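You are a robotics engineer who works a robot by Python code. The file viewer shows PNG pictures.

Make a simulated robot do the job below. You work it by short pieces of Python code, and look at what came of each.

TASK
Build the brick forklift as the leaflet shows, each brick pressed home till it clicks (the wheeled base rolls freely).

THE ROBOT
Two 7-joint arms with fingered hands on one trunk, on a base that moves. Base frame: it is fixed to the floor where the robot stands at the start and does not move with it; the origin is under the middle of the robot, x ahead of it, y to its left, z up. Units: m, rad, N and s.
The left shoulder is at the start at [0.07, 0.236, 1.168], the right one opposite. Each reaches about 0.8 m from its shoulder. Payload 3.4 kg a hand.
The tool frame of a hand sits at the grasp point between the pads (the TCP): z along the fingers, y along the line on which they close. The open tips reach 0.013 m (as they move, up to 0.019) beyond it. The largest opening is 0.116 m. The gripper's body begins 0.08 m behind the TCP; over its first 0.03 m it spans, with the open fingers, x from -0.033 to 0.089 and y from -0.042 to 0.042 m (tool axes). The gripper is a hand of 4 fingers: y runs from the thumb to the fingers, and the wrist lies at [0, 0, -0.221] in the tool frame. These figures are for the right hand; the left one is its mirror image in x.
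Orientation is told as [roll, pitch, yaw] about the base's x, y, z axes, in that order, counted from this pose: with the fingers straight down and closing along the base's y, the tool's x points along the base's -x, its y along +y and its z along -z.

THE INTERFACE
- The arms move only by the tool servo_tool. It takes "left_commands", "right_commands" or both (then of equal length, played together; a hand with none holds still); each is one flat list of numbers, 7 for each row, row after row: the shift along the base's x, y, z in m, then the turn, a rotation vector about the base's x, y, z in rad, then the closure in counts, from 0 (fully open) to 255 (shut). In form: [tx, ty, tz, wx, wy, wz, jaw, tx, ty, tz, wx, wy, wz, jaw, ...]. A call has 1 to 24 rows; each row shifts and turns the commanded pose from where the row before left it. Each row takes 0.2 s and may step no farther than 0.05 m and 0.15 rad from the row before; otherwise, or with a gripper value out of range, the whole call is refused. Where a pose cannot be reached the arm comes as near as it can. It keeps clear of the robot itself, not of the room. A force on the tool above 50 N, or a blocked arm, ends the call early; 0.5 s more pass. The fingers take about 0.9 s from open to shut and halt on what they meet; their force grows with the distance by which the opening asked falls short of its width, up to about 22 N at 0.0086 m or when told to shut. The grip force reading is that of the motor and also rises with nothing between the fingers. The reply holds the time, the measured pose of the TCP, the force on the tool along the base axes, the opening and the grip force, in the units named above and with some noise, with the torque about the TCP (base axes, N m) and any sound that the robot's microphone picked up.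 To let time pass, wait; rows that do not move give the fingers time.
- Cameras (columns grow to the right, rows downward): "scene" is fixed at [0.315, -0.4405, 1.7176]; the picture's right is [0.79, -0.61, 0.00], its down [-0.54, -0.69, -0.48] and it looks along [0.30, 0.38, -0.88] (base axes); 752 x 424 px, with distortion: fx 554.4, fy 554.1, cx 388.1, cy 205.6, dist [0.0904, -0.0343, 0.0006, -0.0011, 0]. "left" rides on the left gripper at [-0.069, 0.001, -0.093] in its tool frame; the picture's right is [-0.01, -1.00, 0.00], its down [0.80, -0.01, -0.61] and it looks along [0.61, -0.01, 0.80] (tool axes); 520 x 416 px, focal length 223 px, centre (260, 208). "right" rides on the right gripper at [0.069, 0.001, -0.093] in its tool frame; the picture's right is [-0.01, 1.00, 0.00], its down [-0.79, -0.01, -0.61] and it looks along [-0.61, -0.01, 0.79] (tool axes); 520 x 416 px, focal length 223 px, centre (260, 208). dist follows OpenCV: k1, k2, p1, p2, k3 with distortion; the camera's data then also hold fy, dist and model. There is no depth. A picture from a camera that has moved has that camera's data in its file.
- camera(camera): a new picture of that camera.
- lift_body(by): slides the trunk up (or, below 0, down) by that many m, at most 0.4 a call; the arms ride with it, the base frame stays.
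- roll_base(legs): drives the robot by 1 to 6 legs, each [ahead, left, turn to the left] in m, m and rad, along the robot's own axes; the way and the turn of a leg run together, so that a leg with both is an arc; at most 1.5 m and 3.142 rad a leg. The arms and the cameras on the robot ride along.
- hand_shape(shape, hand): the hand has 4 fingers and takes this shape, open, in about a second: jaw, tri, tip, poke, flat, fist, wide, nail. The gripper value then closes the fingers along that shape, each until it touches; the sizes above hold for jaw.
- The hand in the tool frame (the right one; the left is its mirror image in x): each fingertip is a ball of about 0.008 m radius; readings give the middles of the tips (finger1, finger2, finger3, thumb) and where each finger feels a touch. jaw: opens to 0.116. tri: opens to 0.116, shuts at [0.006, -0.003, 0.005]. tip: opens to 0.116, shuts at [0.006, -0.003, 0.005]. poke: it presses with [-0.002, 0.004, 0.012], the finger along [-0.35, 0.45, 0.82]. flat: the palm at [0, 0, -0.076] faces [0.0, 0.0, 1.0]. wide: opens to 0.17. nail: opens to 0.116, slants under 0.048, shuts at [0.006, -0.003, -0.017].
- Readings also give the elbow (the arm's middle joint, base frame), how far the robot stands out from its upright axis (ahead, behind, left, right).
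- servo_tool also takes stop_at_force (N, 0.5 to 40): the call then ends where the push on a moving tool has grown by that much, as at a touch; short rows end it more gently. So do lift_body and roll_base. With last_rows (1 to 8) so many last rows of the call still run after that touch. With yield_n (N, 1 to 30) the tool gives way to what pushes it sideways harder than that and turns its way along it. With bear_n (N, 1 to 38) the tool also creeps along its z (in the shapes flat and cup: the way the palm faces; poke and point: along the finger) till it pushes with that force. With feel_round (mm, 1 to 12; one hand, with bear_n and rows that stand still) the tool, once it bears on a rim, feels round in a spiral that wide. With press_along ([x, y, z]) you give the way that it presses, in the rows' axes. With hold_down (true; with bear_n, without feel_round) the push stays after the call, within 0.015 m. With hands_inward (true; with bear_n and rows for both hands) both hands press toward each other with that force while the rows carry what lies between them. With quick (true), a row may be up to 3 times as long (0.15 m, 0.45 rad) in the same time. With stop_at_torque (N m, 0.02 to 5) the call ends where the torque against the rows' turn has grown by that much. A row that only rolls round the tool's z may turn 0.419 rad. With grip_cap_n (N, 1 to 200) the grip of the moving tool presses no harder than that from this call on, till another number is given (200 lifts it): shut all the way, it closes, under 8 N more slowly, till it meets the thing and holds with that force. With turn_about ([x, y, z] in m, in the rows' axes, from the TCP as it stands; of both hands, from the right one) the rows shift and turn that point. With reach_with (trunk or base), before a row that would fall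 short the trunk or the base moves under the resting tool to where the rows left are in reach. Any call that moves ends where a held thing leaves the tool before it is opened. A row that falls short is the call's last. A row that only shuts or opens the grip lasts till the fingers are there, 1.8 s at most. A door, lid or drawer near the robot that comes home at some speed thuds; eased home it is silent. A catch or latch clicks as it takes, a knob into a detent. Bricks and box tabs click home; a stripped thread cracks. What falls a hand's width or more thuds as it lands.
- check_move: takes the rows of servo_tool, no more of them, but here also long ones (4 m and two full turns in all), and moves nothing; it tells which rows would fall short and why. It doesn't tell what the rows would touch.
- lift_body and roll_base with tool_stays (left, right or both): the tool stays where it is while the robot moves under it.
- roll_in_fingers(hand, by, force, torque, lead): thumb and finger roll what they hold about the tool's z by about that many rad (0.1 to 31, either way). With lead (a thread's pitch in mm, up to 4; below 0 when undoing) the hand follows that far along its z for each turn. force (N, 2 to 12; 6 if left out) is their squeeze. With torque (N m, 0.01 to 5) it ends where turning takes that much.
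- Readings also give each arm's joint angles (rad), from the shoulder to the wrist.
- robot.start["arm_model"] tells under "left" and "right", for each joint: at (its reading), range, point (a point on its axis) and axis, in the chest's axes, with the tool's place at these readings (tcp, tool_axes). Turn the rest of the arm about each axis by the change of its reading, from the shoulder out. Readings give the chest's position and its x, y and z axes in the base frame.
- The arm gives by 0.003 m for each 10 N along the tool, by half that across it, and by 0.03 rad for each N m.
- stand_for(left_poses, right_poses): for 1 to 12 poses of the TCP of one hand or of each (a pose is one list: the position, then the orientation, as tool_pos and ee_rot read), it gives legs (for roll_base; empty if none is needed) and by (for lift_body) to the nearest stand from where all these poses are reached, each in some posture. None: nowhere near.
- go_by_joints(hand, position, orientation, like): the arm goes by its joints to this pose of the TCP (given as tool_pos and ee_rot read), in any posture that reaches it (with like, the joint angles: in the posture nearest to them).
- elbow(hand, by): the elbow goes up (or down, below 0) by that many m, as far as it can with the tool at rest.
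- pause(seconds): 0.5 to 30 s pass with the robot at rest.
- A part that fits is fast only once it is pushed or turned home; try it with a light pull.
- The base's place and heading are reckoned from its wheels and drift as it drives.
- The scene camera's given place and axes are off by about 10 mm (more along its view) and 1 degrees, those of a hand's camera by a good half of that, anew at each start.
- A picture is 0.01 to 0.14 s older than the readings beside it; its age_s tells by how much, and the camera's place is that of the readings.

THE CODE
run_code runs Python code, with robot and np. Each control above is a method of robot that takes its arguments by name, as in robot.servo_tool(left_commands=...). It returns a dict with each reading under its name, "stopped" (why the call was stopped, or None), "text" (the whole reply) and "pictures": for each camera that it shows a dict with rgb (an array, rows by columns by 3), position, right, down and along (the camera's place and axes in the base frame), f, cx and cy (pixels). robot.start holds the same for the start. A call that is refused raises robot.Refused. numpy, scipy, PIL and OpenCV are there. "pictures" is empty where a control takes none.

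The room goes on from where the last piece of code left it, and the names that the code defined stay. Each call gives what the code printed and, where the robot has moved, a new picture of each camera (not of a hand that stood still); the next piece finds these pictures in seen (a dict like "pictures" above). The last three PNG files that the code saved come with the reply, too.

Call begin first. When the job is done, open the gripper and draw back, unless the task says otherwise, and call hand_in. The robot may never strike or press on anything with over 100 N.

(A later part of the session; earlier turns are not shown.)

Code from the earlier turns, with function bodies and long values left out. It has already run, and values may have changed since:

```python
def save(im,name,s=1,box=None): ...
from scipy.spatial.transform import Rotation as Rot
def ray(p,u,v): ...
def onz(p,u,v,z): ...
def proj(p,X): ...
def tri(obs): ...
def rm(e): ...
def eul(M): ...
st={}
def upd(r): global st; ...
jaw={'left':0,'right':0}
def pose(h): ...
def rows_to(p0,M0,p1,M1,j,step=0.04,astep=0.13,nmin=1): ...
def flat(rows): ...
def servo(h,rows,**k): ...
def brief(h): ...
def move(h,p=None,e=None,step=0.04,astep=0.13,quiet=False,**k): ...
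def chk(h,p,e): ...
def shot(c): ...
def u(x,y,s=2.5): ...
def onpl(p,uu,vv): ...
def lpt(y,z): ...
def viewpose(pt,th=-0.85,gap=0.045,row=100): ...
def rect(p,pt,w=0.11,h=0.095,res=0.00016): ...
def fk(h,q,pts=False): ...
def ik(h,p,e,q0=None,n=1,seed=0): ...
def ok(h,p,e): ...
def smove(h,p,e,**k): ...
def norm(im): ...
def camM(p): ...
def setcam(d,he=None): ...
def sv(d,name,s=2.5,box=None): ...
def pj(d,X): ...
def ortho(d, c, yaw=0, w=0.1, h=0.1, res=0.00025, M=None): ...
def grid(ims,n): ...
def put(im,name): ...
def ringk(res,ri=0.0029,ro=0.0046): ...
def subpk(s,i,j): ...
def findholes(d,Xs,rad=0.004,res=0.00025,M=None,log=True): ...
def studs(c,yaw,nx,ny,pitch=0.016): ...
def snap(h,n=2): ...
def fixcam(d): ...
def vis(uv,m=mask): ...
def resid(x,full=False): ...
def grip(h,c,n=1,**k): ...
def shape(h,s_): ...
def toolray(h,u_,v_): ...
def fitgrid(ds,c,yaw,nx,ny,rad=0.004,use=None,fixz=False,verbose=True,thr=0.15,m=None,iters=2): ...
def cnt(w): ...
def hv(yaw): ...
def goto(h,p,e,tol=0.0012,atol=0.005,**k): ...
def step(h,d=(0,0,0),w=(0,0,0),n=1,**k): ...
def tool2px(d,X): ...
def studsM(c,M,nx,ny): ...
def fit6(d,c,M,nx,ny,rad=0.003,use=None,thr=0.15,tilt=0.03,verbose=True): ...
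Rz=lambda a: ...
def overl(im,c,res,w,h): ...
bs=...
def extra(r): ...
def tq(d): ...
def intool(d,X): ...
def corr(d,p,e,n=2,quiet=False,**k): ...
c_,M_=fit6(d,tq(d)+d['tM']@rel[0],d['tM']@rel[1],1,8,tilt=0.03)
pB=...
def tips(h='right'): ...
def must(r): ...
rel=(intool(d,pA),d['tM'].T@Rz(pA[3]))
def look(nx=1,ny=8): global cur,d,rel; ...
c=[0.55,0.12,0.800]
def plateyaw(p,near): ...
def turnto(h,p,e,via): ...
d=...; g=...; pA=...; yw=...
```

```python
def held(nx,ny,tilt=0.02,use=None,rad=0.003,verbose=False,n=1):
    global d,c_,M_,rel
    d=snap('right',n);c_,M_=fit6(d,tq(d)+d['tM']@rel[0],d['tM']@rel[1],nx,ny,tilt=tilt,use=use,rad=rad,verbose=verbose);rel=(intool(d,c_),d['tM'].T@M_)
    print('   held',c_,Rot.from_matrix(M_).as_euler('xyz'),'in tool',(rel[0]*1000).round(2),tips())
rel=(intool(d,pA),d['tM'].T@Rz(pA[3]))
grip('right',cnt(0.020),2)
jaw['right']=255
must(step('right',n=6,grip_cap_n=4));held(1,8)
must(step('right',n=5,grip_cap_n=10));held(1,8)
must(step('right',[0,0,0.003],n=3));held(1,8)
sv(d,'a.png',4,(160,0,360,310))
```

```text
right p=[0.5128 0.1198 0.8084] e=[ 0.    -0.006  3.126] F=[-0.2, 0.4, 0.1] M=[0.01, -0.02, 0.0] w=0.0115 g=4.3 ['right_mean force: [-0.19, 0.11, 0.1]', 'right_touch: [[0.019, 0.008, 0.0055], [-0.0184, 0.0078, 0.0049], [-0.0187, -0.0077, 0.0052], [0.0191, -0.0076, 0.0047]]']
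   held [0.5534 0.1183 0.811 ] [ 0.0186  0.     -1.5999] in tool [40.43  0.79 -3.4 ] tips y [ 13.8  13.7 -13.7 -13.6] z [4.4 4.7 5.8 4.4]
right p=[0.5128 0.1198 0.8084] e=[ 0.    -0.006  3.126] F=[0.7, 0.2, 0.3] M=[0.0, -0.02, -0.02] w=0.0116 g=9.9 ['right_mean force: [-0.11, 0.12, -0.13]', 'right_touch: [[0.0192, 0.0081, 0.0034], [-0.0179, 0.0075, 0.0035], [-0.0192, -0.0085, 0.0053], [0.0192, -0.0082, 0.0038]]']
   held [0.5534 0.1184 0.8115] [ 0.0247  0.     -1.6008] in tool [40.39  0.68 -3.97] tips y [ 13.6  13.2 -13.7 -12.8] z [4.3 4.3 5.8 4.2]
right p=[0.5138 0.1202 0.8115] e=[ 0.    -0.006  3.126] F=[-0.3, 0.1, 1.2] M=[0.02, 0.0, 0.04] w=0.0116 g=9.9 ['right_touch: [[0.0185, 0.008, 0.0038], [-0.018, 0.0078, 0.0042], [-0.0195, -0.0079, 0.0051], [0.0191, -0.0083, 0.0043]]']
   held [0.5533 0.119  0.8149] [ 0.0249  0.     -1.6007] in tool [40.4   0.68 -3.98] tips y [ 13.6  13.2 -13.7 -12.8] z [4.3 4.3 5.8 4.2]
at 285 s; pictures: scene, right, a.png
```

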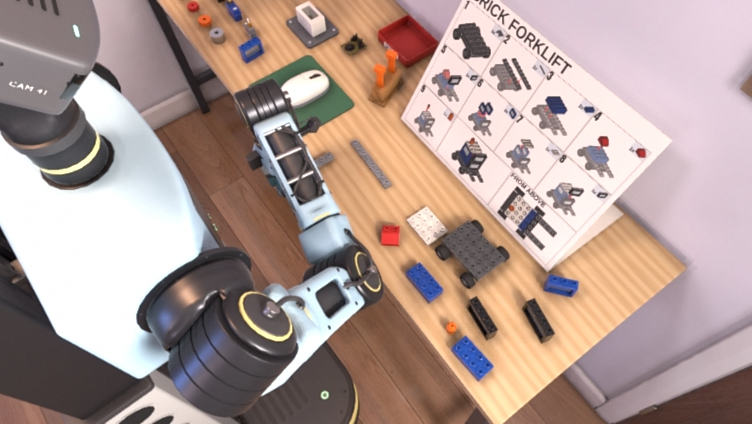

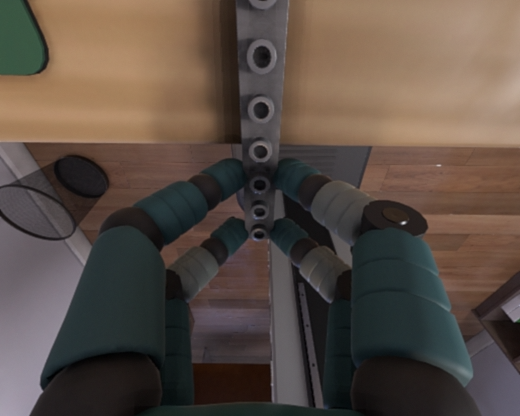

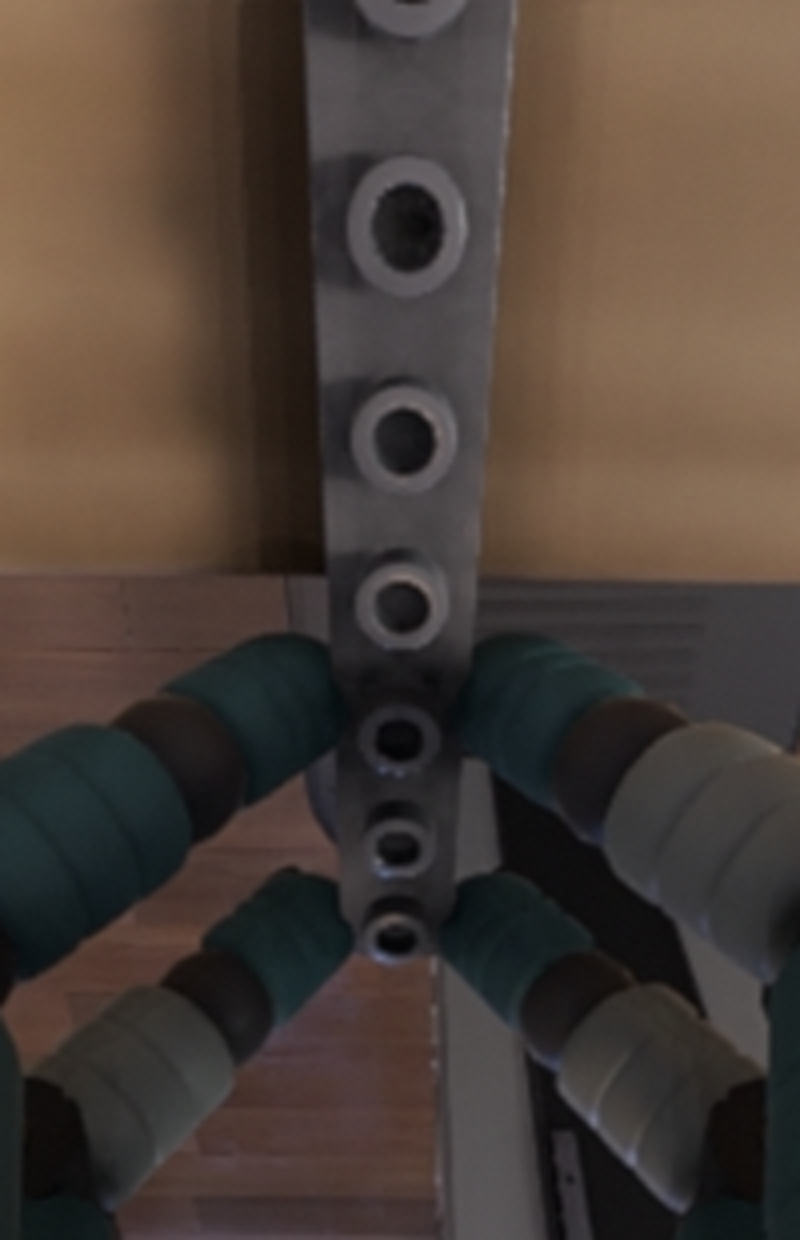

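```python
must(step('right',[0,0,0.014],n=4))
must(step('right',[0.05,-0.02,0.01],n=6));held(1,8)
must(smove('right',[0.60,0.02,0.85],[0,0,-2.3],step=0.02,astep=0.08,quiet=True))
must(smove('right',[0.66,-0.10,0.875],[0,0,-1.571],step=0.02,astep=0.08,quiet=True))
must(smove('right',[0.711,-0.284,0.875],[0,0,-1.571],step=0.02,astep=0.08,quiet=True))
upd(robot.pause(seconds=0.5));held(1,8);print(st['right_joint angles'],st['right_elbow'])
sv(d,'a.png',4,(110,0,410,280))
```

```text
right p=[0.5123 0.119  0.826 ] e=[ 0.    -0.006  3.126] F=[-0.4, 0.4, -0.6] M=[0.01, -0.01, 0.01] w=0.0116 g=9.4 ['right_touch: [[0.0183, 0.0085, 0.004], [-0.0181, 0.0067, 0.0045], [-0.019, -0.0078, 0.0053], [0.0197, -0.0078, 0.0043]]']
right p=[0.5635 0.1001 0.8362] e=[ 0.    -0.008  3.126] F=[0.2, 0.5, 0.2] M=[-0.02, 0.0, -0.04] w=0.0116 g=9.7 ['right_touch: [[0.0185, 0.0077, 0.0037], [-0.018, 0.0069, 0.0042], [-0.0195, -0.0081, 0.0052], [0.0189, -0.0082, 0.0043]]']
   held [0.6039 0.0996 0.84  ] [ 0.0231  0.     -1.6011] in tool [40.39  0.69 -3.99] tips y [ 13.6  13.2 -13.7 -12.8] z [4.3 4.3 5.8 4.2]
right p=[0.5975 0.0188 0.8504] e=[-0.003  0.003 -2.297] F=[0.8, -0.3, 0.5] M=[-0.01, -0.01, 0.0] w=0.0116 g=10.2 ['right_touch: [[0.0192, 0.008, 0.0038], [-0.0185, 0.0078, 0.004], [-0.0192, -0.0079, 0.0048], [0.0192, -0.0078, 0.0039]]']
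right p=[ 0.6608 -0.0995  0.8763] e=[-0.001  0.006 -1.569] F=[0.5, 0.1, -0.6] M=[0.0, 0.0, -0.01] w=0.0116 g=10.7 ['right_touch: [[0.0192, 0.008, 0.004], [-0.0187, 0.0075, 0.0042], [-0.0191, -0.0086, 0.0057], [0.0186, -0.0084, 0.0038]]']
right p=[ 0.7102 -0.2844  0.8743] e=[ 0.004 -0.007 -1.574] F=[-0.4, 0.0, -0.1] M=[0.01, 0.0, 0.02] w=0.0115 g=10.3 ['right_touch: [[0.0199, 0.0074, 0.0039], [-0.0177, 0.0072, 0.0039], [-0.0194, -0.0082, 0.0056], [0.0189, -0.0082, 0.0035]]']
   held [ 0.7096 -0.2434  0.8777] [ 0.0233 -0.0051 -0.0128] in tool [40.42  0.37 -3.89] tips y [ 13.6  13.2 -13.7 -12.8] z [4.3 4.3 5.8 4.2]
[1.068, 0.983, -1.14, 1.717, 1.295, -1.609, 0.668] [0.4484, -0.4517, 1.0912]
at 296 s; pictures: scene, right, a.png
```

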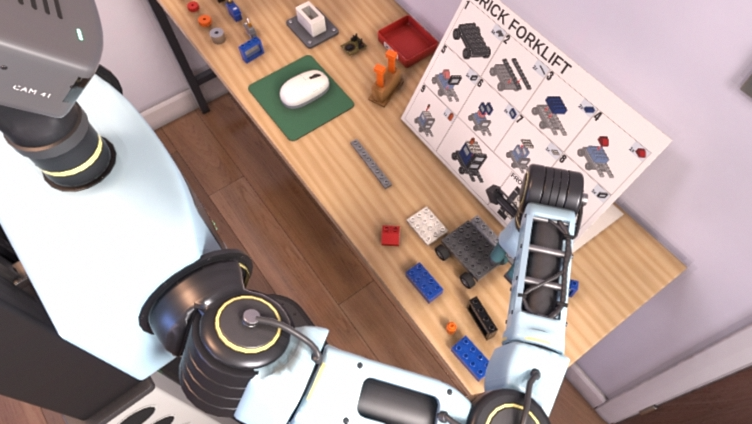

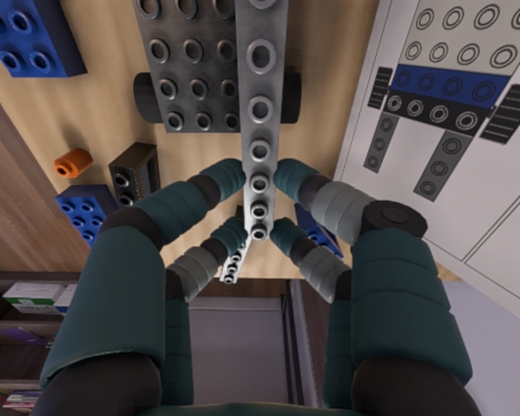

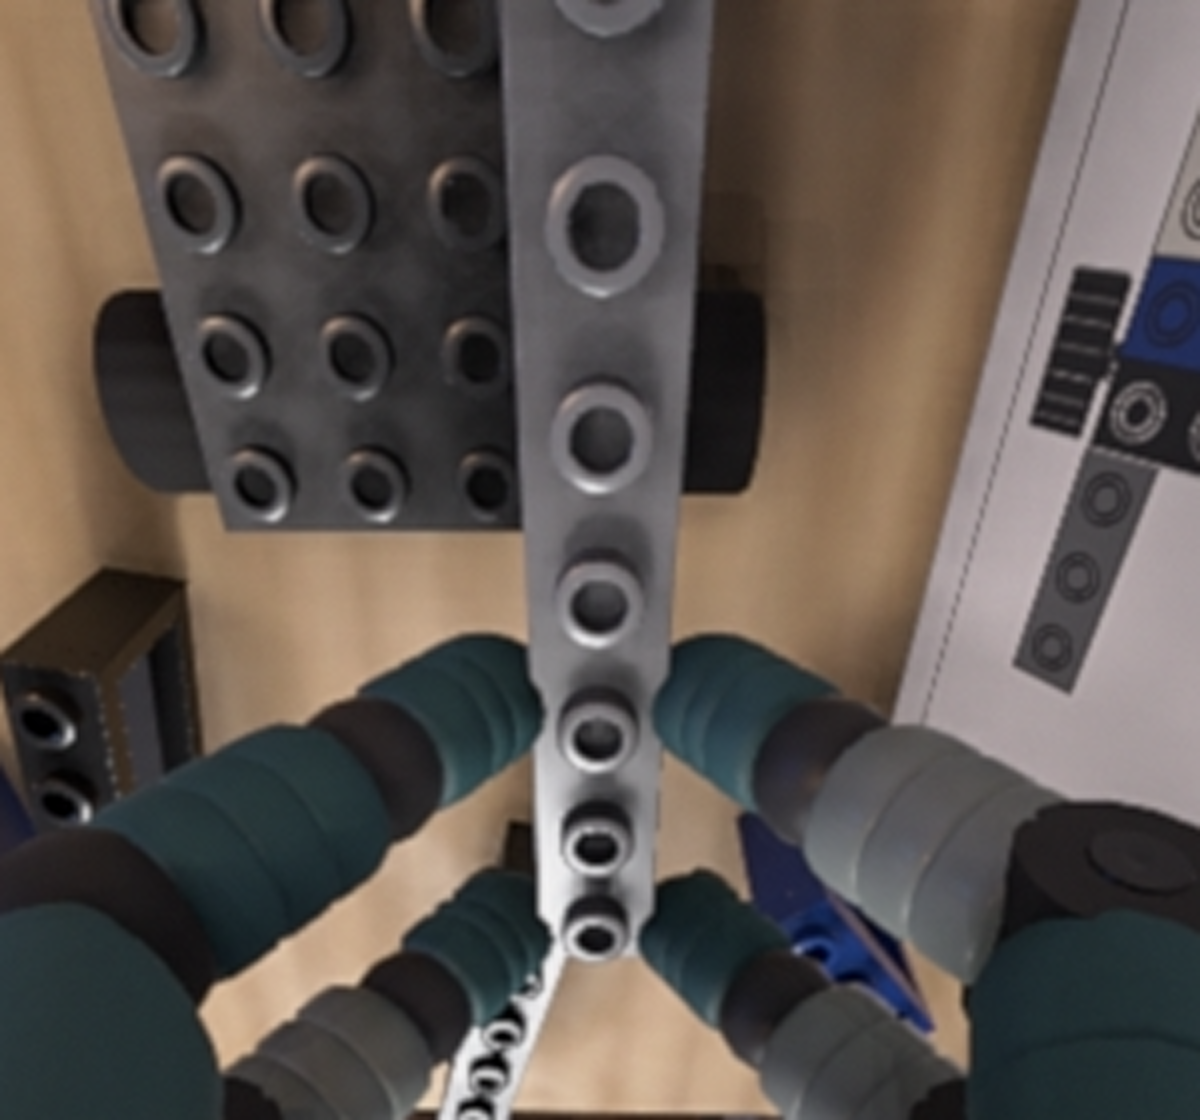

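```python
def bpt(i,j,z,b=None):
    b=bs if b is None else b
    v=Rz(b[3])@np.array([(j-1.5)*0.016,-(i-2.5)*0.016,0]);return np.array([b[0]+v[0],b[1]+v[1],b[2]+z])
def buse(f): return [bool(f(5-k,j)) for j in range(4) for k in range(6)]
def errs(tgt,yaw,sym=np.pi):
    y0=np.arctan2(M_[1,0],M_[0,0]);yy=yaw+sym*np.round((y0-yaw)/sym)
    w=Rot.from_matrix(Rz(yy)@M_.T).as_rotvec();return tgt-c_,w
def align(tgt,yaw,wtol=0.003,gain=1.0,sym=np.pi,nolevel=False):
    e,w=errs(tgt,yaw,sym)
    if nolevel: w[:2]=Rot.from_matrix(rm([0,0,st['right_ee_rot'][2]])@d['tM'].T).as_rotvec()[:2]
    w=np.where(np.abs(w)>wtol,w,0)*gain
    dp=e-(Rot.from_rotvec(w).as_matrix()-np.eye(3))@(c_-tq(d))
    n=max(2,int(np.ceil(np.linalg.norm(dp)/0.005)),int(np.ceil(np.linalg.norm(w)/0.05)))
    must(servo('right',[list(dp/n)+list(w/n)+[jaw['right']]]*n));upd(robot.pause(seconds=0.5))
def meas_plate(j,z):
    global bs
    held(1,8,n=2);bs=fitgrid(d,bs[:3],bs[3],4,6,rad=0.003,use=buse(lambda i,jj:abs(jj-j)>=(1 if c_[2]-bs[2]<0.02 else 2) and (j==3 or jj<2)),thr=0.1)
    t=bpt(4.5,j,z);e,w=errs(t,bs[3]);print('ERR mm',(e*1000).round(2),'mrad',(w*1000).round(1),st['right_wrist_force']);return t
t=meas_plate(3,0.025);align(t,bs[3])
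for k in range(3):
    t=meas_plate(3,0.0140);align(t,bs[3])
t=meas_plate(3,0.0140)
sv(d,'a.png',4,(110,0,410,280))
```

```text
held [ 0.7096 -0.2434  0.8777] [ 0.0232 -0.0051 -0.0128] in tool [40.41  0.36 -3.89] tips y [ 13.6  13.2 -13.7 -12.8] z [4.3 4.3 5.8 4.2]
fit [ 0.6859 -0.2115  0.8366 -0.0013] n [6] rms px 0.04
ERR mm [  0.23  -0.1  -16.09] mrad [-23.1   5.2  11.4] [-0.7, 0.7, 0.5]
   held [ 0.7127 -0.2446  0.8618] [ 0.0061  0.0048 -0.0058] in tool [40.41  0.35 -3.89] tips y [ 13.6  13.2 -13.7 -12.8] z [4.3 4.3 5.8 4.2]
fit [ 0.6873 -0.2118  0.8363  0.0014] n [6] rms px 0.05
ERR mm [ -1.42   0.78 -11.48] mrad [-6.1 -4.7  7.2] [-1.4, -0.6, 0.5]
   held [ 0.7087 -0.2438  0.8502] [-0.0018 -0.0003  0.0045] in tool [40.41  0.34 -3.89] tips y [ 13.6  13.2 -13.7 -12.8] z [4.3 4.3 5.8 4.2]
fit [ 0.6854 -0.2124  0.8356 -0.0001] n [9] rms px 0.12
ERR mm [ 0.64 -0.68 -0.61] mrad [ 1.8  0.3 -4.6] [0.0, -0.5, -0.7]
   held [ 0.7091 -0.244   0.8497] [-0.004  -0.0003  0.0072] in tool [40.43  0.32 -3.85] tips y [ 13.6  13.2 -14.7 -12.8] z [4.3 4.3 4.  4.2]
fit [ 0.6853 -0.2124  0.8356 -0.0003] n [9] rms px 0.14
ERR mm [ 0.27 -0.37 -0.12] mrad [ 4.   0.3 -7.5] [0.9, 0.4, 0.0]
   held [ 0.7105 -0.2439  0.8494] [-0.003   0.0027 -0.0029] in tool [40.43  0.32 -3.84] tips y [ 13.6  13.2 -14.7 -12.8] z [4.3 4.3 4.  4.2]
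fit [ 0.686  -0.2118  0.836  -0.0007] n [9] rms px 0.12
ERR mm [-0.46  0.08  0.56] mrad [ 3.  -2.7  2.3] [0.0, -0.8, 0.1]
at 302 s; pictures: scene, right, a.png
```

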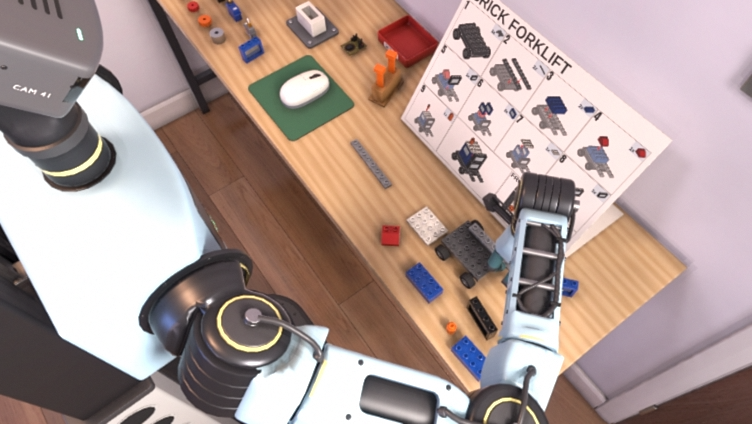

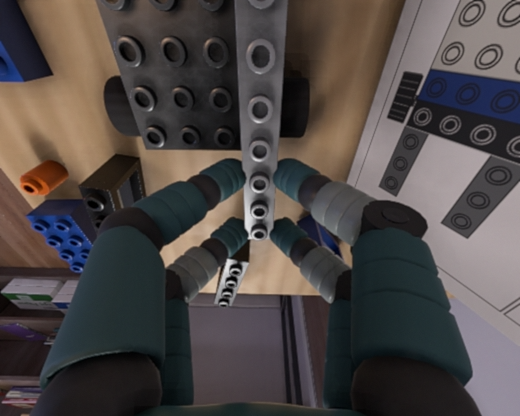

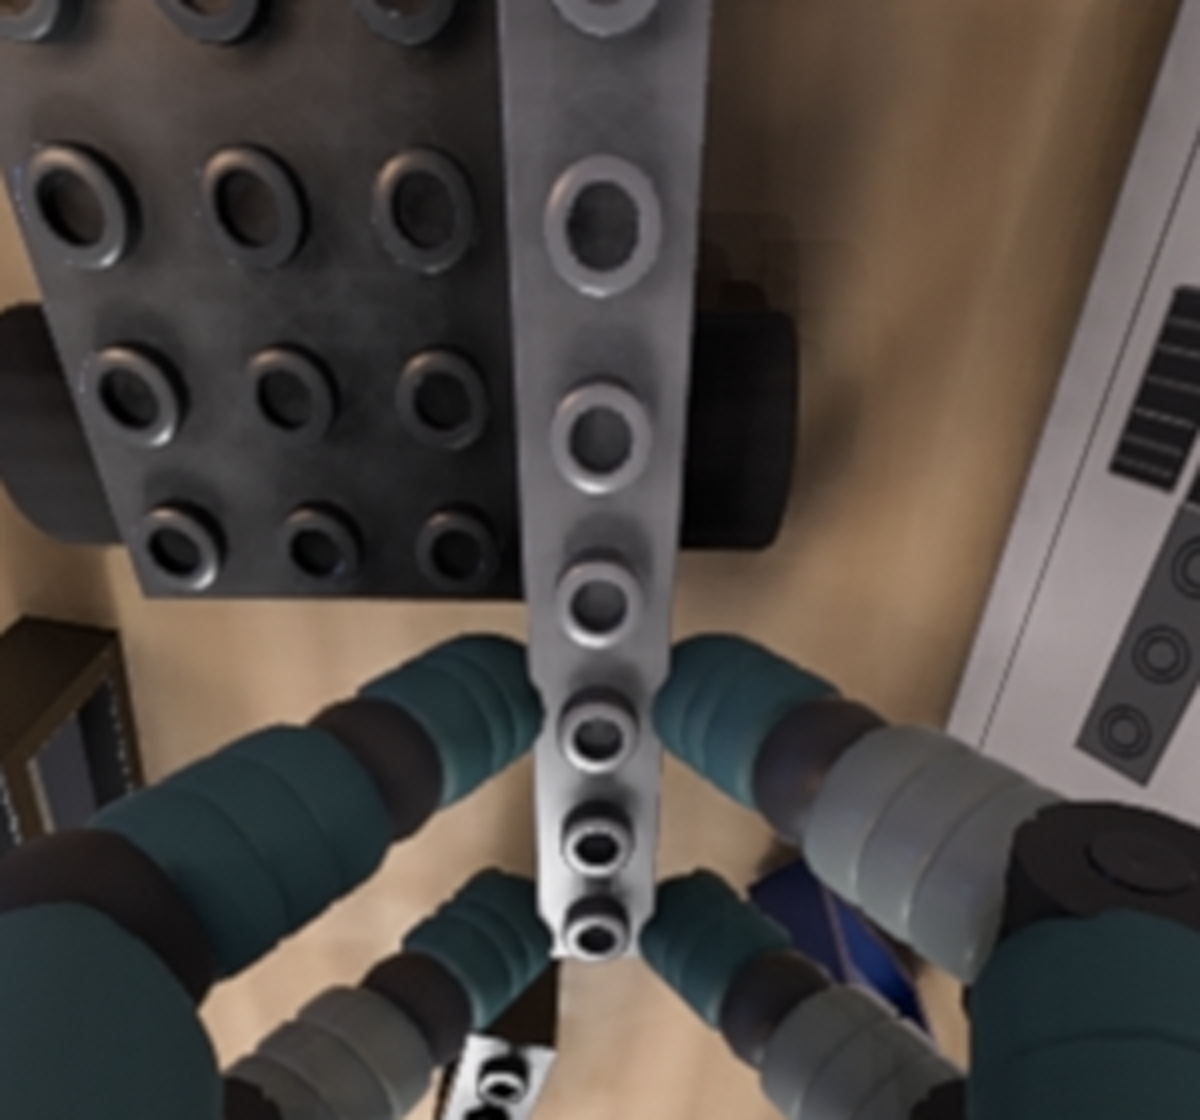

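```python
def nudge(dp,n=2,**k):
    r=servo('right',[list(np.array(dp)/n)+[0,0,0,jaw['right']]]*n,**k)
    ex=[l for l in extra(r) if 'touch' not in l and 'mean' not in l]
    r2=upd(robot.pause(seconds=0.5));print('F',st['right_wrist_force'],'M',st['right_moment'],ex,[l for l in extra(r2) if 'touch' not in l]);return r
for k in range(6):
    e,w=errs(bpt(4.5,3,0.0064),bs[3])
    g=0.7 if k<2 else 0
    nudge([e[0]*g,e[1]*g,-0.001])
    t=meas_plate(3,0.0064)
    if st['right_wrist_force'][2]>2: break
```

```text
F [-0.2, 0.6, -0.1] M [0.01, -0.01, 0.0] [] ['right_mean force: [-0.1, -0.17, 0.1]']
   held [ 0.7101 -0.2432  0.8483] [-0.0029  0.0027 -0.0029] in tool [40.43  0.32 -3.85] tips y [ 13.6  13.2 -14.7 -12.8] z [4.3 4.3 4.  4.2]
fit [ 0.6863 -0.2114  0.8363 -0.0009] n [9] rms px 0.15
ERR mm [ 0.15 -0.14 -5.59] mrad [ 2.9 -2.7  2. ] [-0.2, 0.6, -0.1]
F [1.1, 0.4, -1.4] M [-0.04, 0.0, 0.0] [] ['right_mean force: [-0.23, -0.19, -0.28]']
   held [ 0.711  -0.2438  0.8483] [-0.0024  0.0027 -0.0046] in tool [40.43  0.4  -3.85] tips y [ 13.6  13.2 -14.7 -12.8] z [4.3 4.3 4.  4.2]
fit [ 0.6871 -0.2118  0.8371  0.0004] n [9] rms px 0.17
ERR mm [ 0.09 -0.   -4.74] mrad [ 2.4 -2.7  5.1] [1.1, 0.4, -1.4]
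F [0.2, 0.0, -0.5] M [0.03, 0.0, -0.01] [] ['right_mean force: [-0.02, -0.14, 0.54]']
   held [ 0.7094 -0.2437  0.8469] [ 0.0032  0.0027 -0.002 ] in tool [40.35  0.25 -4.15] tips y [ 13.6  13.2 -14.7 -12.8] z [4.3 4.3 4.  4.2]
fit [ 0.6852 -0.2115  0.8366 -0.0029] n [9] rms px 0.14
ERR mm [-0.26  0.12 -3.99] mrad [-3.2 -2.7 -0.9] [0.2, 0.0, -0.5]
F [0.6, -0.3, 1.5] M [0.01, 0.0, -0.03] [] ['right_mean force: [0.4, 0.26, 0.45]']
   held [ 0.7093 -0.2435  0.8462] [ 0.0066  0.0027 -0.0035] in tool [40.35  0.3  -4.34] tips y [ 13.6  13.2 -14.7 -12.8] z [4.3 4.3 4.  4.2]
fit [ 0.6852 -0.2113  0.8359 -0.002 ] n [9] rms px 0.12
ERR mm [-0.12  0.12 -3.87] mrad [-6.6 -2.7  1.6] [0.6, -0.3, 1.5]
F [-0.5, 0.0, 0.7] M [0.03, 0.01, -0.03] [] ['right_mean force: [-0.4, 0.17, 0.8]']
   held [ 0.7094 -0.2438  0.8461] [ 0.0104  0.0027 -0.0016] in tool [40.31  0.21 -4.4 ] tips y [ 13.6  13.2 -14.7 -12.8] z [4.3 4.3 4.  4.2]
fit [ 0.6852 -0.2115  0.836  -0.0012] n [9] rms px 0.15
ERR mm [-0.21  0.21 -3.74] mrad [-10.4  -2.7   0.3] [-0.5, 0.0, 0.7]
F [-0.2, 0.5, 2.1] M [0.09, 0.02, 0.01] [] ['right_mean force: [-0.5, 0.15, 2.28]']
   held [ 0.7099 -0.2437  0.8461] [0.026  0.0026 0.0041] in tool [40.18 -0.12 -5.27] tips y [ 13.6  13.2 -14.7 -12.8] z [4.3 4.3 4.  4.2]
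fit [ 0.6857 -0.2114  0.8363  0.0014] n [9] rms px 0.13
ERR mm [-0.2   0.34 -3.42] mrad [-26.   -2.7  -2.6] [-0.2, 0.5, 2.1]
at 308 s; pictures: scene, right
```

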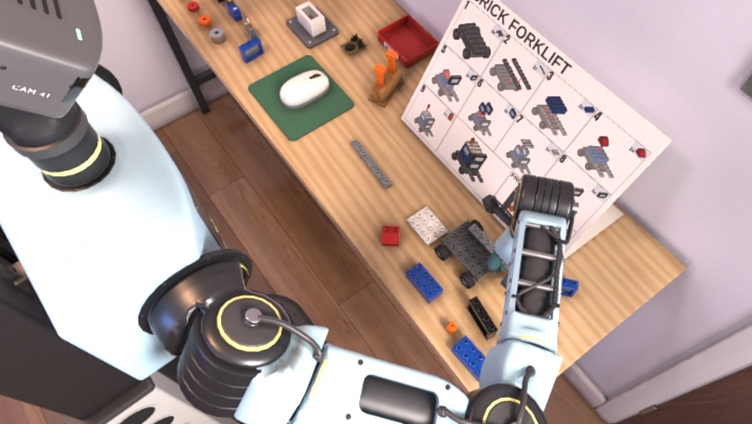

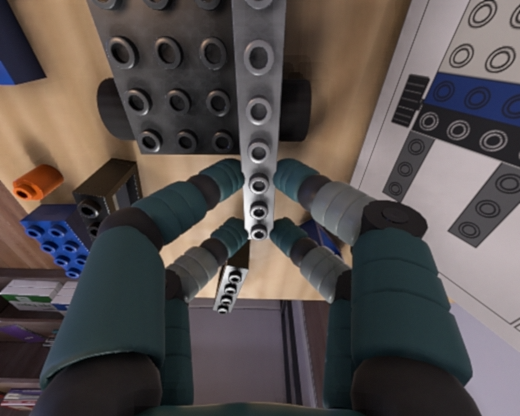

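```python
nudge([0,0,0.001]);t=meas_plate(3,0.0064)
jaw['right']=255;must(step('right',n=3,grip_cap_n=3));t=meas_plate(3,0.0064)
grip('right',cnt(0.018),2);t=meas_plate(3,0.0064)
grip('right',cnt(0.026),2);t=meas_plate(3,0.0064)
sv(d,'a.png',4,(110,0,410,280))
```

```text
F [0.9, -0.2, 1.5] M [0.06, 0.04, -0.05] [] ['right_mean force: [0.76, 0.03, 1.44]']
   held [ 0.7097 -0.2444  0.8464] [ 0.0174  0.0028 -0.0007] in tool [40.23  0.11 -4.78] tips y [ 13.6  13.2 -14.7 -12.8] z [4.3 4.3 4.  4.2]
fit [ 0.6855 -0.2121  0.8367  0.0008] n [9] rms px 0.13
ERR mm [-0.16  0.3  -3.34] mrad [-17.4  -2.8   1.5] [0.9, -0.2, 1.5]
right p=[ 0.7092 -0.2847  0.8429] e=[-0.003 -0.028 -1.566] F=[0.4, -0.4, 0.7] M=[-0.03, 0.0, 0.0] w=0.0131 g=3.3 ['right_mean force: [0.59, -0.01, 1.26]', 'right_touch: [[0.019, 0.008, 0.0037], [-0.018, 0.0068, 0.0039], [-0.0178, -0.0077, 0.0042], [0.019, -0.0072, 0.0041]]']
   held [ 0.7092 -0.2439  0.8467] [ 0.0184  0.0028 -0.0044] in tool [40.21  0.21 -4.8 ] tips y [ 14.   13.2 -14.7 -14.1] z [4.6 4.3 4.  3.7]
fit [ 0.6852 -0.2115  0.8369 -0.0027] n [9] rms px 0.14
ERR mm [-0.1   0.31 -3.34] mrad [-18.4  -2.8   1.8] [0.4, -0.4, 0.7]
   held [ 0.7095 -0.2444  0.8468] [ 0.0203  0.0029 -0.0087] in tool [40.14  0.31 -5.37] tips y [ 16.1  16.6 -16.6 -17.1] z [4.1 4.6 5.2 4.7]
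fit [ 0.6856 -0.2119  0.837  -0.008 ] n [9] rms px 0.12
ERR mm [-0.13  0.3  -3.37] mrad [-20.3  -2.7   0.7] [0.1, 0.7, 0.0]
   held [ 0.7095 -0.2445  0.8467] [ 0.0187  0.0029 -0.0088] in tool [40.13  0.23 -5.24] tips y [ 20.2  21.2 -21.4 -20.9] z [4.5 4.5 4.9 6.1]
fit [ 0.6856 -0.2119  0.8371 -0.0087] n [9] rms px 0.14
ERR mm [-0.11  0.31 -3.23] mrad [-18.7  -2.7   0.1] [0.4, -0.3, -0.4]
at 313 s; pictures: scene, right, a.png
```

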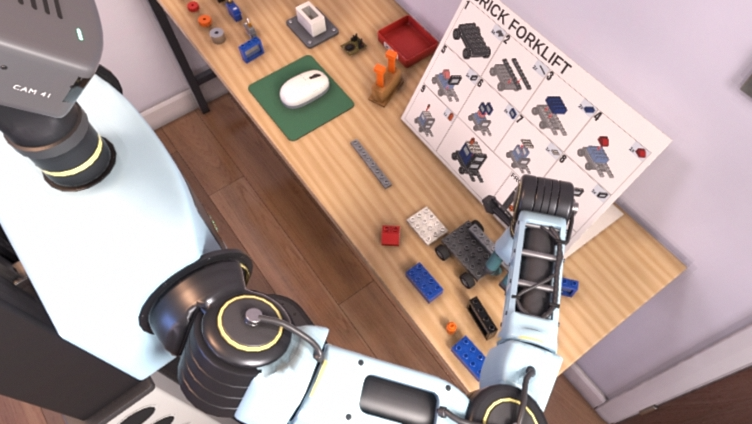

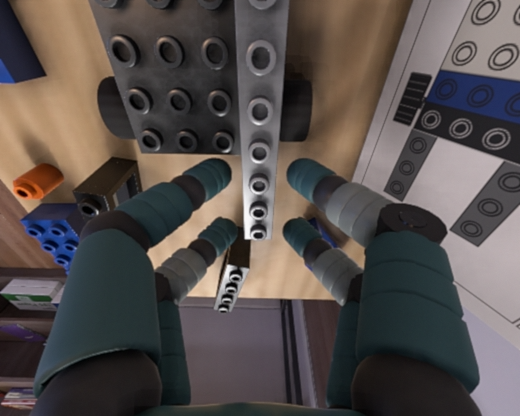

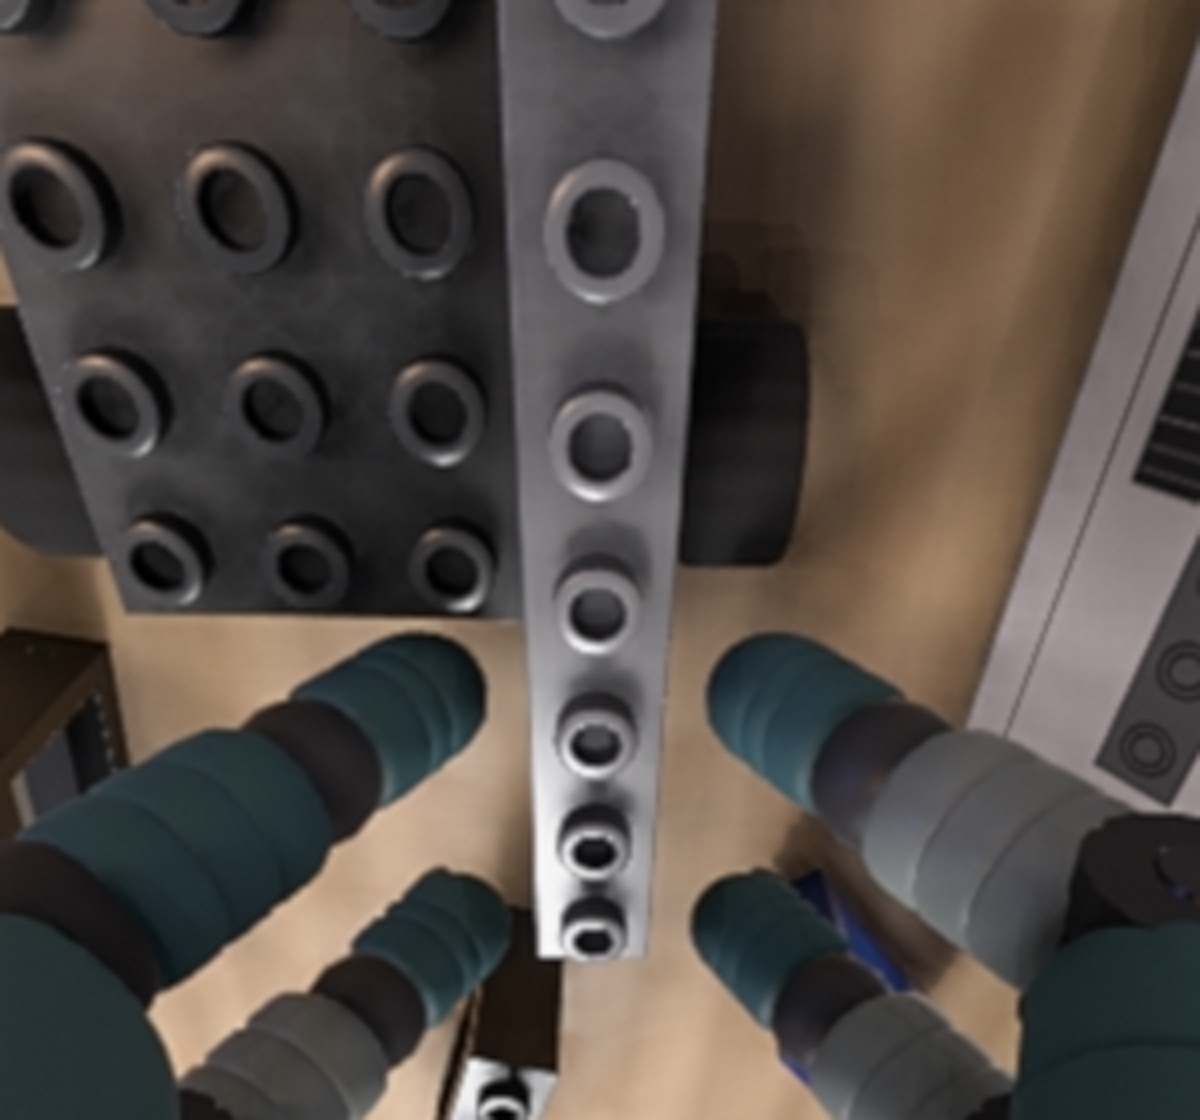

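```python
def snd(r): return [l for l in extra(r) if 'touch' not in l]
def stepq(d=(0,0,0),w=(0,0,0),n=1,h='right',**k):
    r=servo(h,[list(np.array(d)/n)+list(np.array(w)/n)+[jaw[h]]]*n,**k);print(brief(h),snd(r));return r
must(stepq([0,0,0.03],n=5))
grip('right',255,1,grip_cap_n=200)
t=bpt(3,3,0)
goto('right',[t[0],t[1],0.868],[0,0,bs[3]-np.pi/2],step=0.02)
d=snap('right');bs=fitgrid(d,bs[:3],bs[3],4,6,use=buse(lambda i,j:j<2 and i<3),rad=0.003);print(intool(d,bpt(3,3,0.01)))
sv(d,'a.png',4,(110,0,410,280))
```

```text
right p=[ 0.7112 -0.2857  0.8727] e=[-0.003 -0.03  -1.566] F=[-1.0, 0.3, 0.8] M=[-0.02, 0.01, -0.02] w=0.0256 g=0.1 []
right p=[ 0.7091 -0.2204  0.8686] e=[-0.002  0.005 -1.583] F=[0.1, 0.0, -1.1] M=[-0.02, 0.02, 0.01] w=0.0 g=22.4
fit [ 0.6856 -0.2117  0.8372 -0.0074] n [6] rms px 0.1
[0.0006 0.0008 0.0211]
at 320 s; pictures: scene, right, a.png
```

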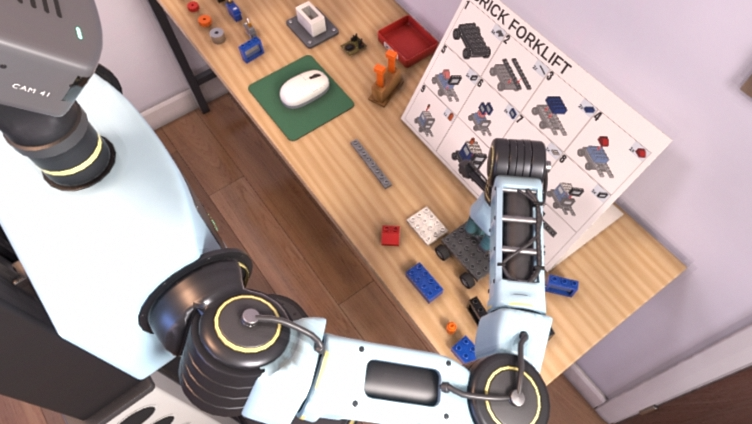

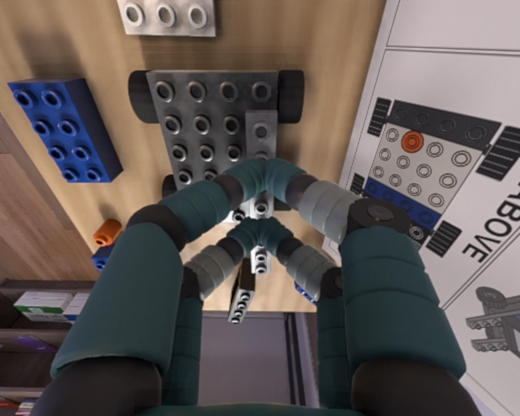

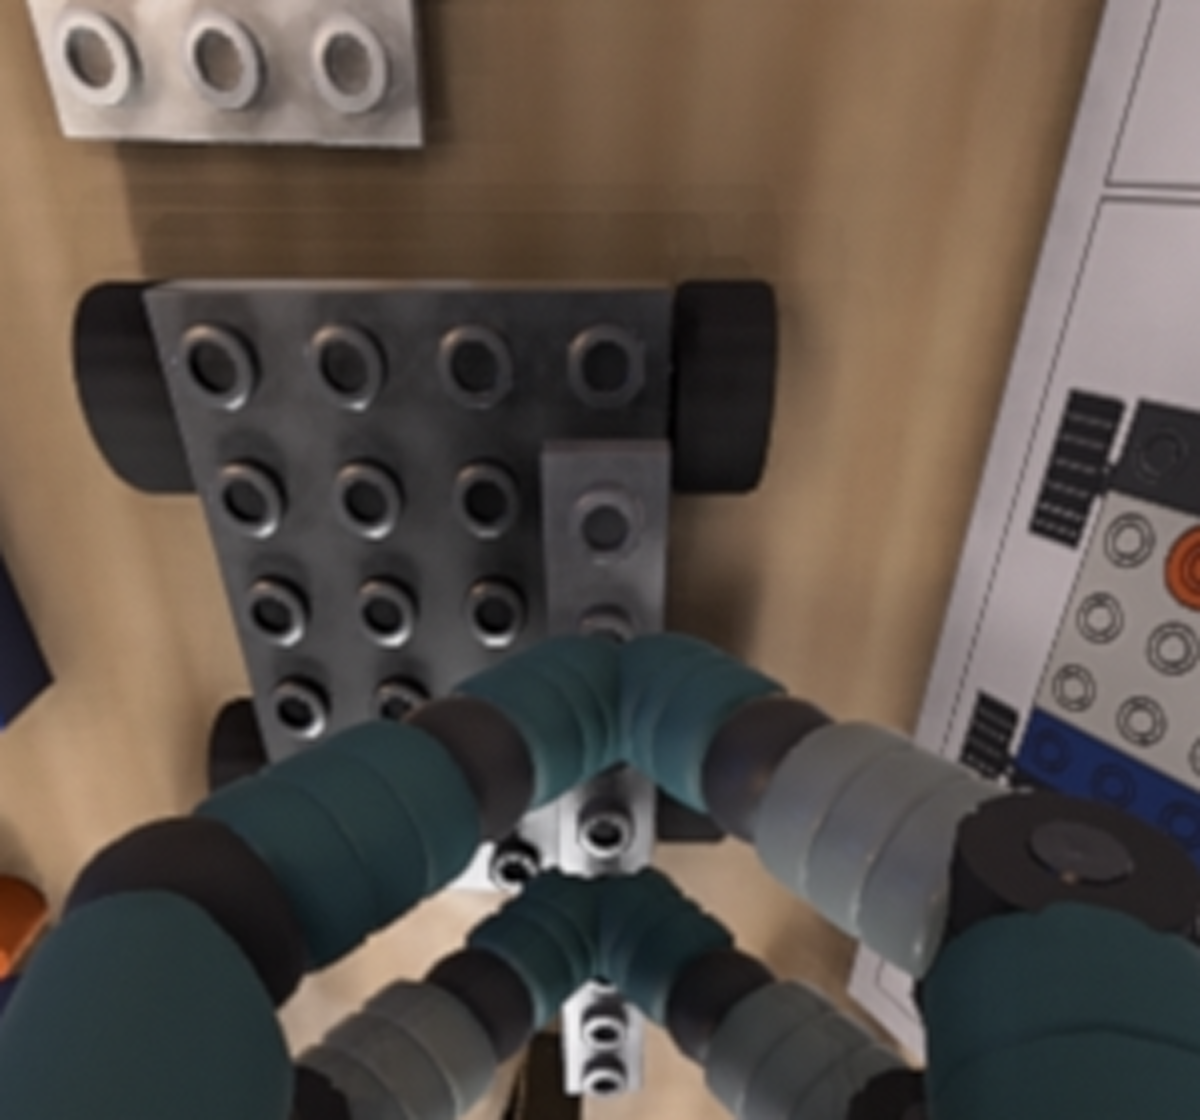

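```python
def press(forces=(12,22,32),depth=0.016):
    r=stepq([0,0,-depth],n=int(depth/0.001),stop_at_force=3)
    if not r['stopped']: print('NO CONTACT');return
    for f in forces:
        r=stepq(n=8,bear_n=f)
        if 'click' in r['text'] or r['stopped']: print('>>',[l for l in r['text'].split('\n') if 'click' in l]);break
    return r
r=press()
print(extra(r))
```

```text
STOPPED stopped in row 12 (right hand): the force on the tool changed by as much as was asked; the commanded pose now lies on the row's line, as far along as the tool got
right p=[ 0.7101 -0.222   0.8587] e=[-0.002  0.006 -1.583] F=[-0.4, 0.2, 0.6] M=[-0.01, 0.02, -0.01] w=0.0 g=21.8 []
right p=[ 0.71   -0.2216  0.8584] e=[ 0.     0.006 -1.583] F=[-1.0, 0.5, 12.3] M=[0.07, 0.05, 0.02] w=0.0 g=21.8 ['right_mean force: [-1.45, -0.02, 9.52]']
right p=[ 0.7107 -0.2205  0.8535] e=[ 0.003  0.012 -1.58 ] F=[-2.7, 0.0, 22.0] M=[0.18, 0.06, 0.04] w=0.0 g=21.9 ['right_mean force: [-2.07, 0.12, 17.69]', 'heard: click']
>> ['heard: click']
['right_mean force: [-2.07, 0.12, 17.69]', 'heard: click']
at 326 s; pictures: scene, right
```

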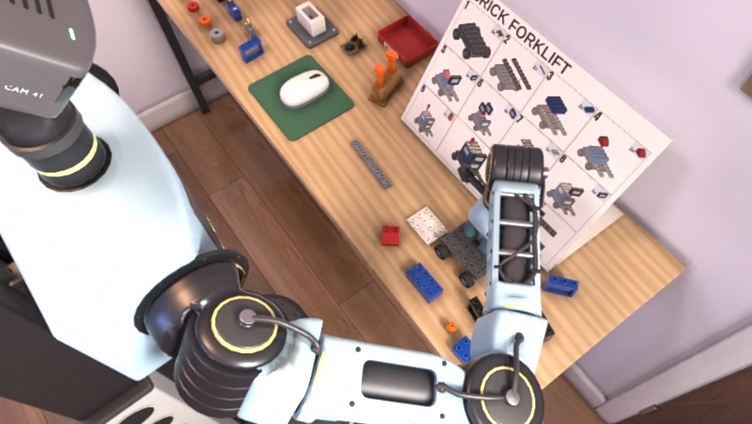

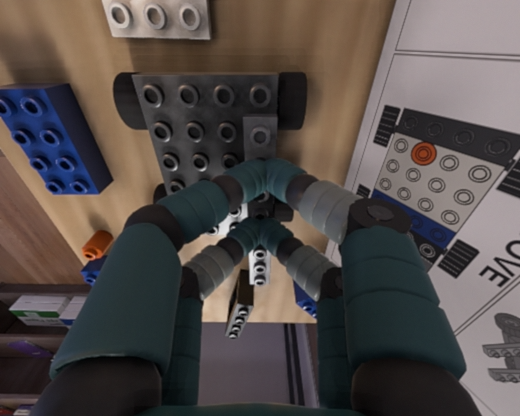

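```python
must(stepq([0,0,0.03],n=6))
grip('right',cnt(0.08))
goto('right',[0.69,-0.245,0.872],[0,0,-1.571])
d=snap('right');bs=fitgrid(d,bs[:3],bs[3],4,6,use=buse(lambda i,j:j<3 and i<5),rad=0.003)
c_,M_=fit6(d,bpt(4.5,3,0.0064),Rz(bs[3]),1,8);print('plate minus home, mm',(c_-bpt(4.5,3,0.0064))*1000)
jaw['right']=cnt(0.026)
must(smove('right',[0.67,-0.05,0.89],[0,0,0],quiet=True))
yw=plateyaw(pB,1.4);g=pB[:3]+0.034*hv(yw)
must(smove('right',[g[0],g[1],0.87],[0,0,yw],quiet=True))
goto('right',[g[0],g[1],0.835],[0,0,yw],step=0.015)
d=snap('right');pB=fitgrid(d,pB[:3],pB[3],1,8,rad=0.005)
```

```text
right p=[ 0.7093 -0.2225  0.8749] e=[ 0.004 -0.003 -1.585] F=[0.3, 0.5, -0.1] M=[0.02, -0.02, 0.0] w=0.0 g=21.8 []
right p=[ 0.6883 -0.2452  0.8714] e=[ 0.    -0.002 -1.568] F=[-0.1, -0.1, 0.5] M=[-0.01, -0.01, 0.03] w=0.0815 g=0.1
fit [ 0.686  -0.2127  0.8356 -0.0117] n [15] rms px 0.15
fit6 [ 0.7098 -0.2451  0.8417] [ 0.0059 -0.     -0.0128] n 8 rms 0.08 in tool [0.0001 0.0215 0.0297]
plate minus home, mm [ 0.1305 -0.137  -0.3249]
right p=[0.6768 0.0887 0.8346] e=[ 0.003 -0.005  1.423] F=[-0.3, 0.4, 0.1] M=[0.04, -0.03, 0.02] w=0.0249 g=0.1
fit [ 0.6674  0.0574  0.8107 -0.0825] n [7] rms px 0.08
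at 341 s; pictures: scene, right
```

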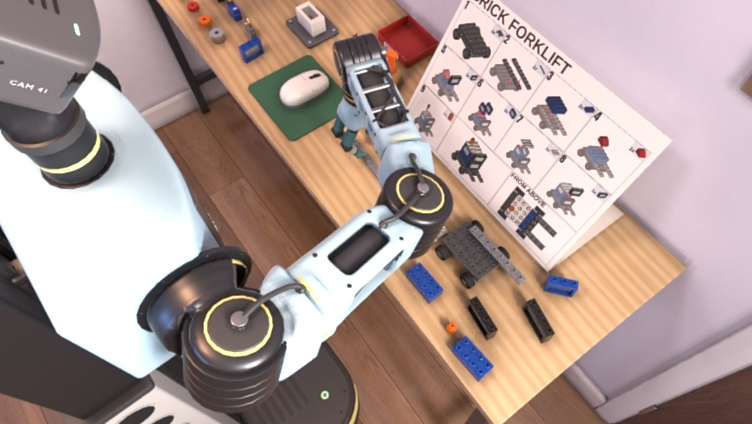

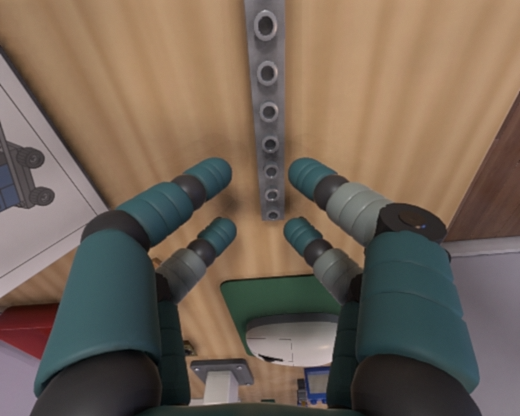

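```python
for z in (0.820,0.8165):
    yw=plateyaw(pB,1.4);g=pB[:3]+0.032*hv(yw)
    corr(d,[g[0],g[1],z],[0,0,yw],quiet=True)
    d=snap('right');pB=fitgrid(d,pB[:3],pB[3],1,8);print(intool(d,pB))
grip('right',cnt(0.019),2)
must(stepq(n=8,bear_n=3))
jaw['right']=255
must(stepq(n=6,bear_n=3,grip_cap_n=2))
rel=(intool(d,pB),d['tM'].T@Rz(pB[3]));rel[0][2]=0.003
look()
p0,_=pose('right')
must(stepq([0.615-p0[0],0.04-p0[1],0],n=18,bear_n=3));look()
a=(0.0-st['right_ee_rot'][2])/2
must(stepq([0,0,0],[0,0,a],n=14,bear_n=3));look()
must(stepq([0,0,0],[0,0,a],n=14,bear_n=3));look()
must(stepq([0.5525-cur[0],0,0],n=12,bear_n=3));look()
c=[0.55,0.04,0.800]
put(overl(ortho(d,c,w=0.14,h=0.14,res=0.0002)[0]*1.3,c,0.0002,0.14,0.14),'a.png')
```

```text
fit [ 0.6671  0.0568  0.8104 -0.0842] n [7] rms px 0.09
[0.0316 0.0003 0.0095]
fit [ 0.6663  0.0572  0.8111 -0.0824] n [7] rms px 0.09
[0.0328 0.0004 0.0063]
right p=[0.6703 0.0884 0.8145] e=[0.001 0.003 1.491] F=[-0.5, 0.2, 0.8] M=[-0.01, 0.0, 0.01] w=0.0185 g=0.0 ['right_mean force: [-0.37, -0.43, 2.07]']
right p=[0.6701 0.0885 0.8146] e=[-0.001  0.003  1.491] F=[1.0, 0.9, 3.0] M=[-0.02, -0.01, 0.02] w=0.0112 g=1.7 ['right_mean force: [0.94, -0.11, 3.31]']
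fit [ 0.6664  0.0569  0.8108 -0.0901] n [7] rms px 0.1
   in tool [32.6315  1.1675  3.361 ] tips y [ 14.   14.  -13.6 -12.2] z [3.8 4.2 5.  5.1]
right p=[0.6142 0.042  0.8149] e=[-0.001  0.003  1.493] F=[1.9, 1.2, 3.5] M=[-0.01, -0.02, 0.01] w=0.0113 g=2.0 []
fit [ 0.6105  0.0096  0.811  -0.0821] n [7] rms px 0.11
   in tool [32.1405  0.8261  3.3928] tips y [ 14.   14.  -13.6 -12.8] z [3.8 4.2 5.  4.2]
right p=[0.6135 0.0423 0.8157] e=[ 0.    -0.002  0.743] F=[-0.1, 0.1, 4.3] M=[-0.03, 0.0, 0.11] w=0.0113 g=1.8 []
fit [ 0.5906  0.0187  0.8115 -0.7438] n [7] rms px 0.07
   in tool [32.3559 -1.4825  4.172 ] tips y [ 13.   15.2 -11.7 -12.2] z [3.8 3.7 3.8 4.2]
right p=[0.6139 0.0427 0.816 ] e=[-0.003  0.004 -0.004] F=[-0.8, 0.7, 3.7] M=[0.03, 0.03, 0.08] w=0.0111 g=2.3 []
fit [ 0.5812  0.0403  0.8112 -1.4899] n [7] rms px 0.16
   in tool [32.4758 -1.6177  4.5961] tips y [ 11.7  14.  -11.7 -12.2] z [4.  3.3 3.8 4.2]
right p=[0.5848 0.0404 0.8151] e=[-0.004  0.004 -0.007] F=[0.0, -0.4, 3.1] M=[-0.02, 0.01, 0.04] w=0.0113 g=2.3 []
fit [ 0.5532  0.0414  0.8106 -1.5568] n [7] rms px 0.17
   in tool [31.716   0.3014  4.6709] tips y [ 11.7  12.8 -10.3 -12.2] z [4.  3.8 2.7 4.2]
at 362 s; pictures: scene, right, a.png
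```

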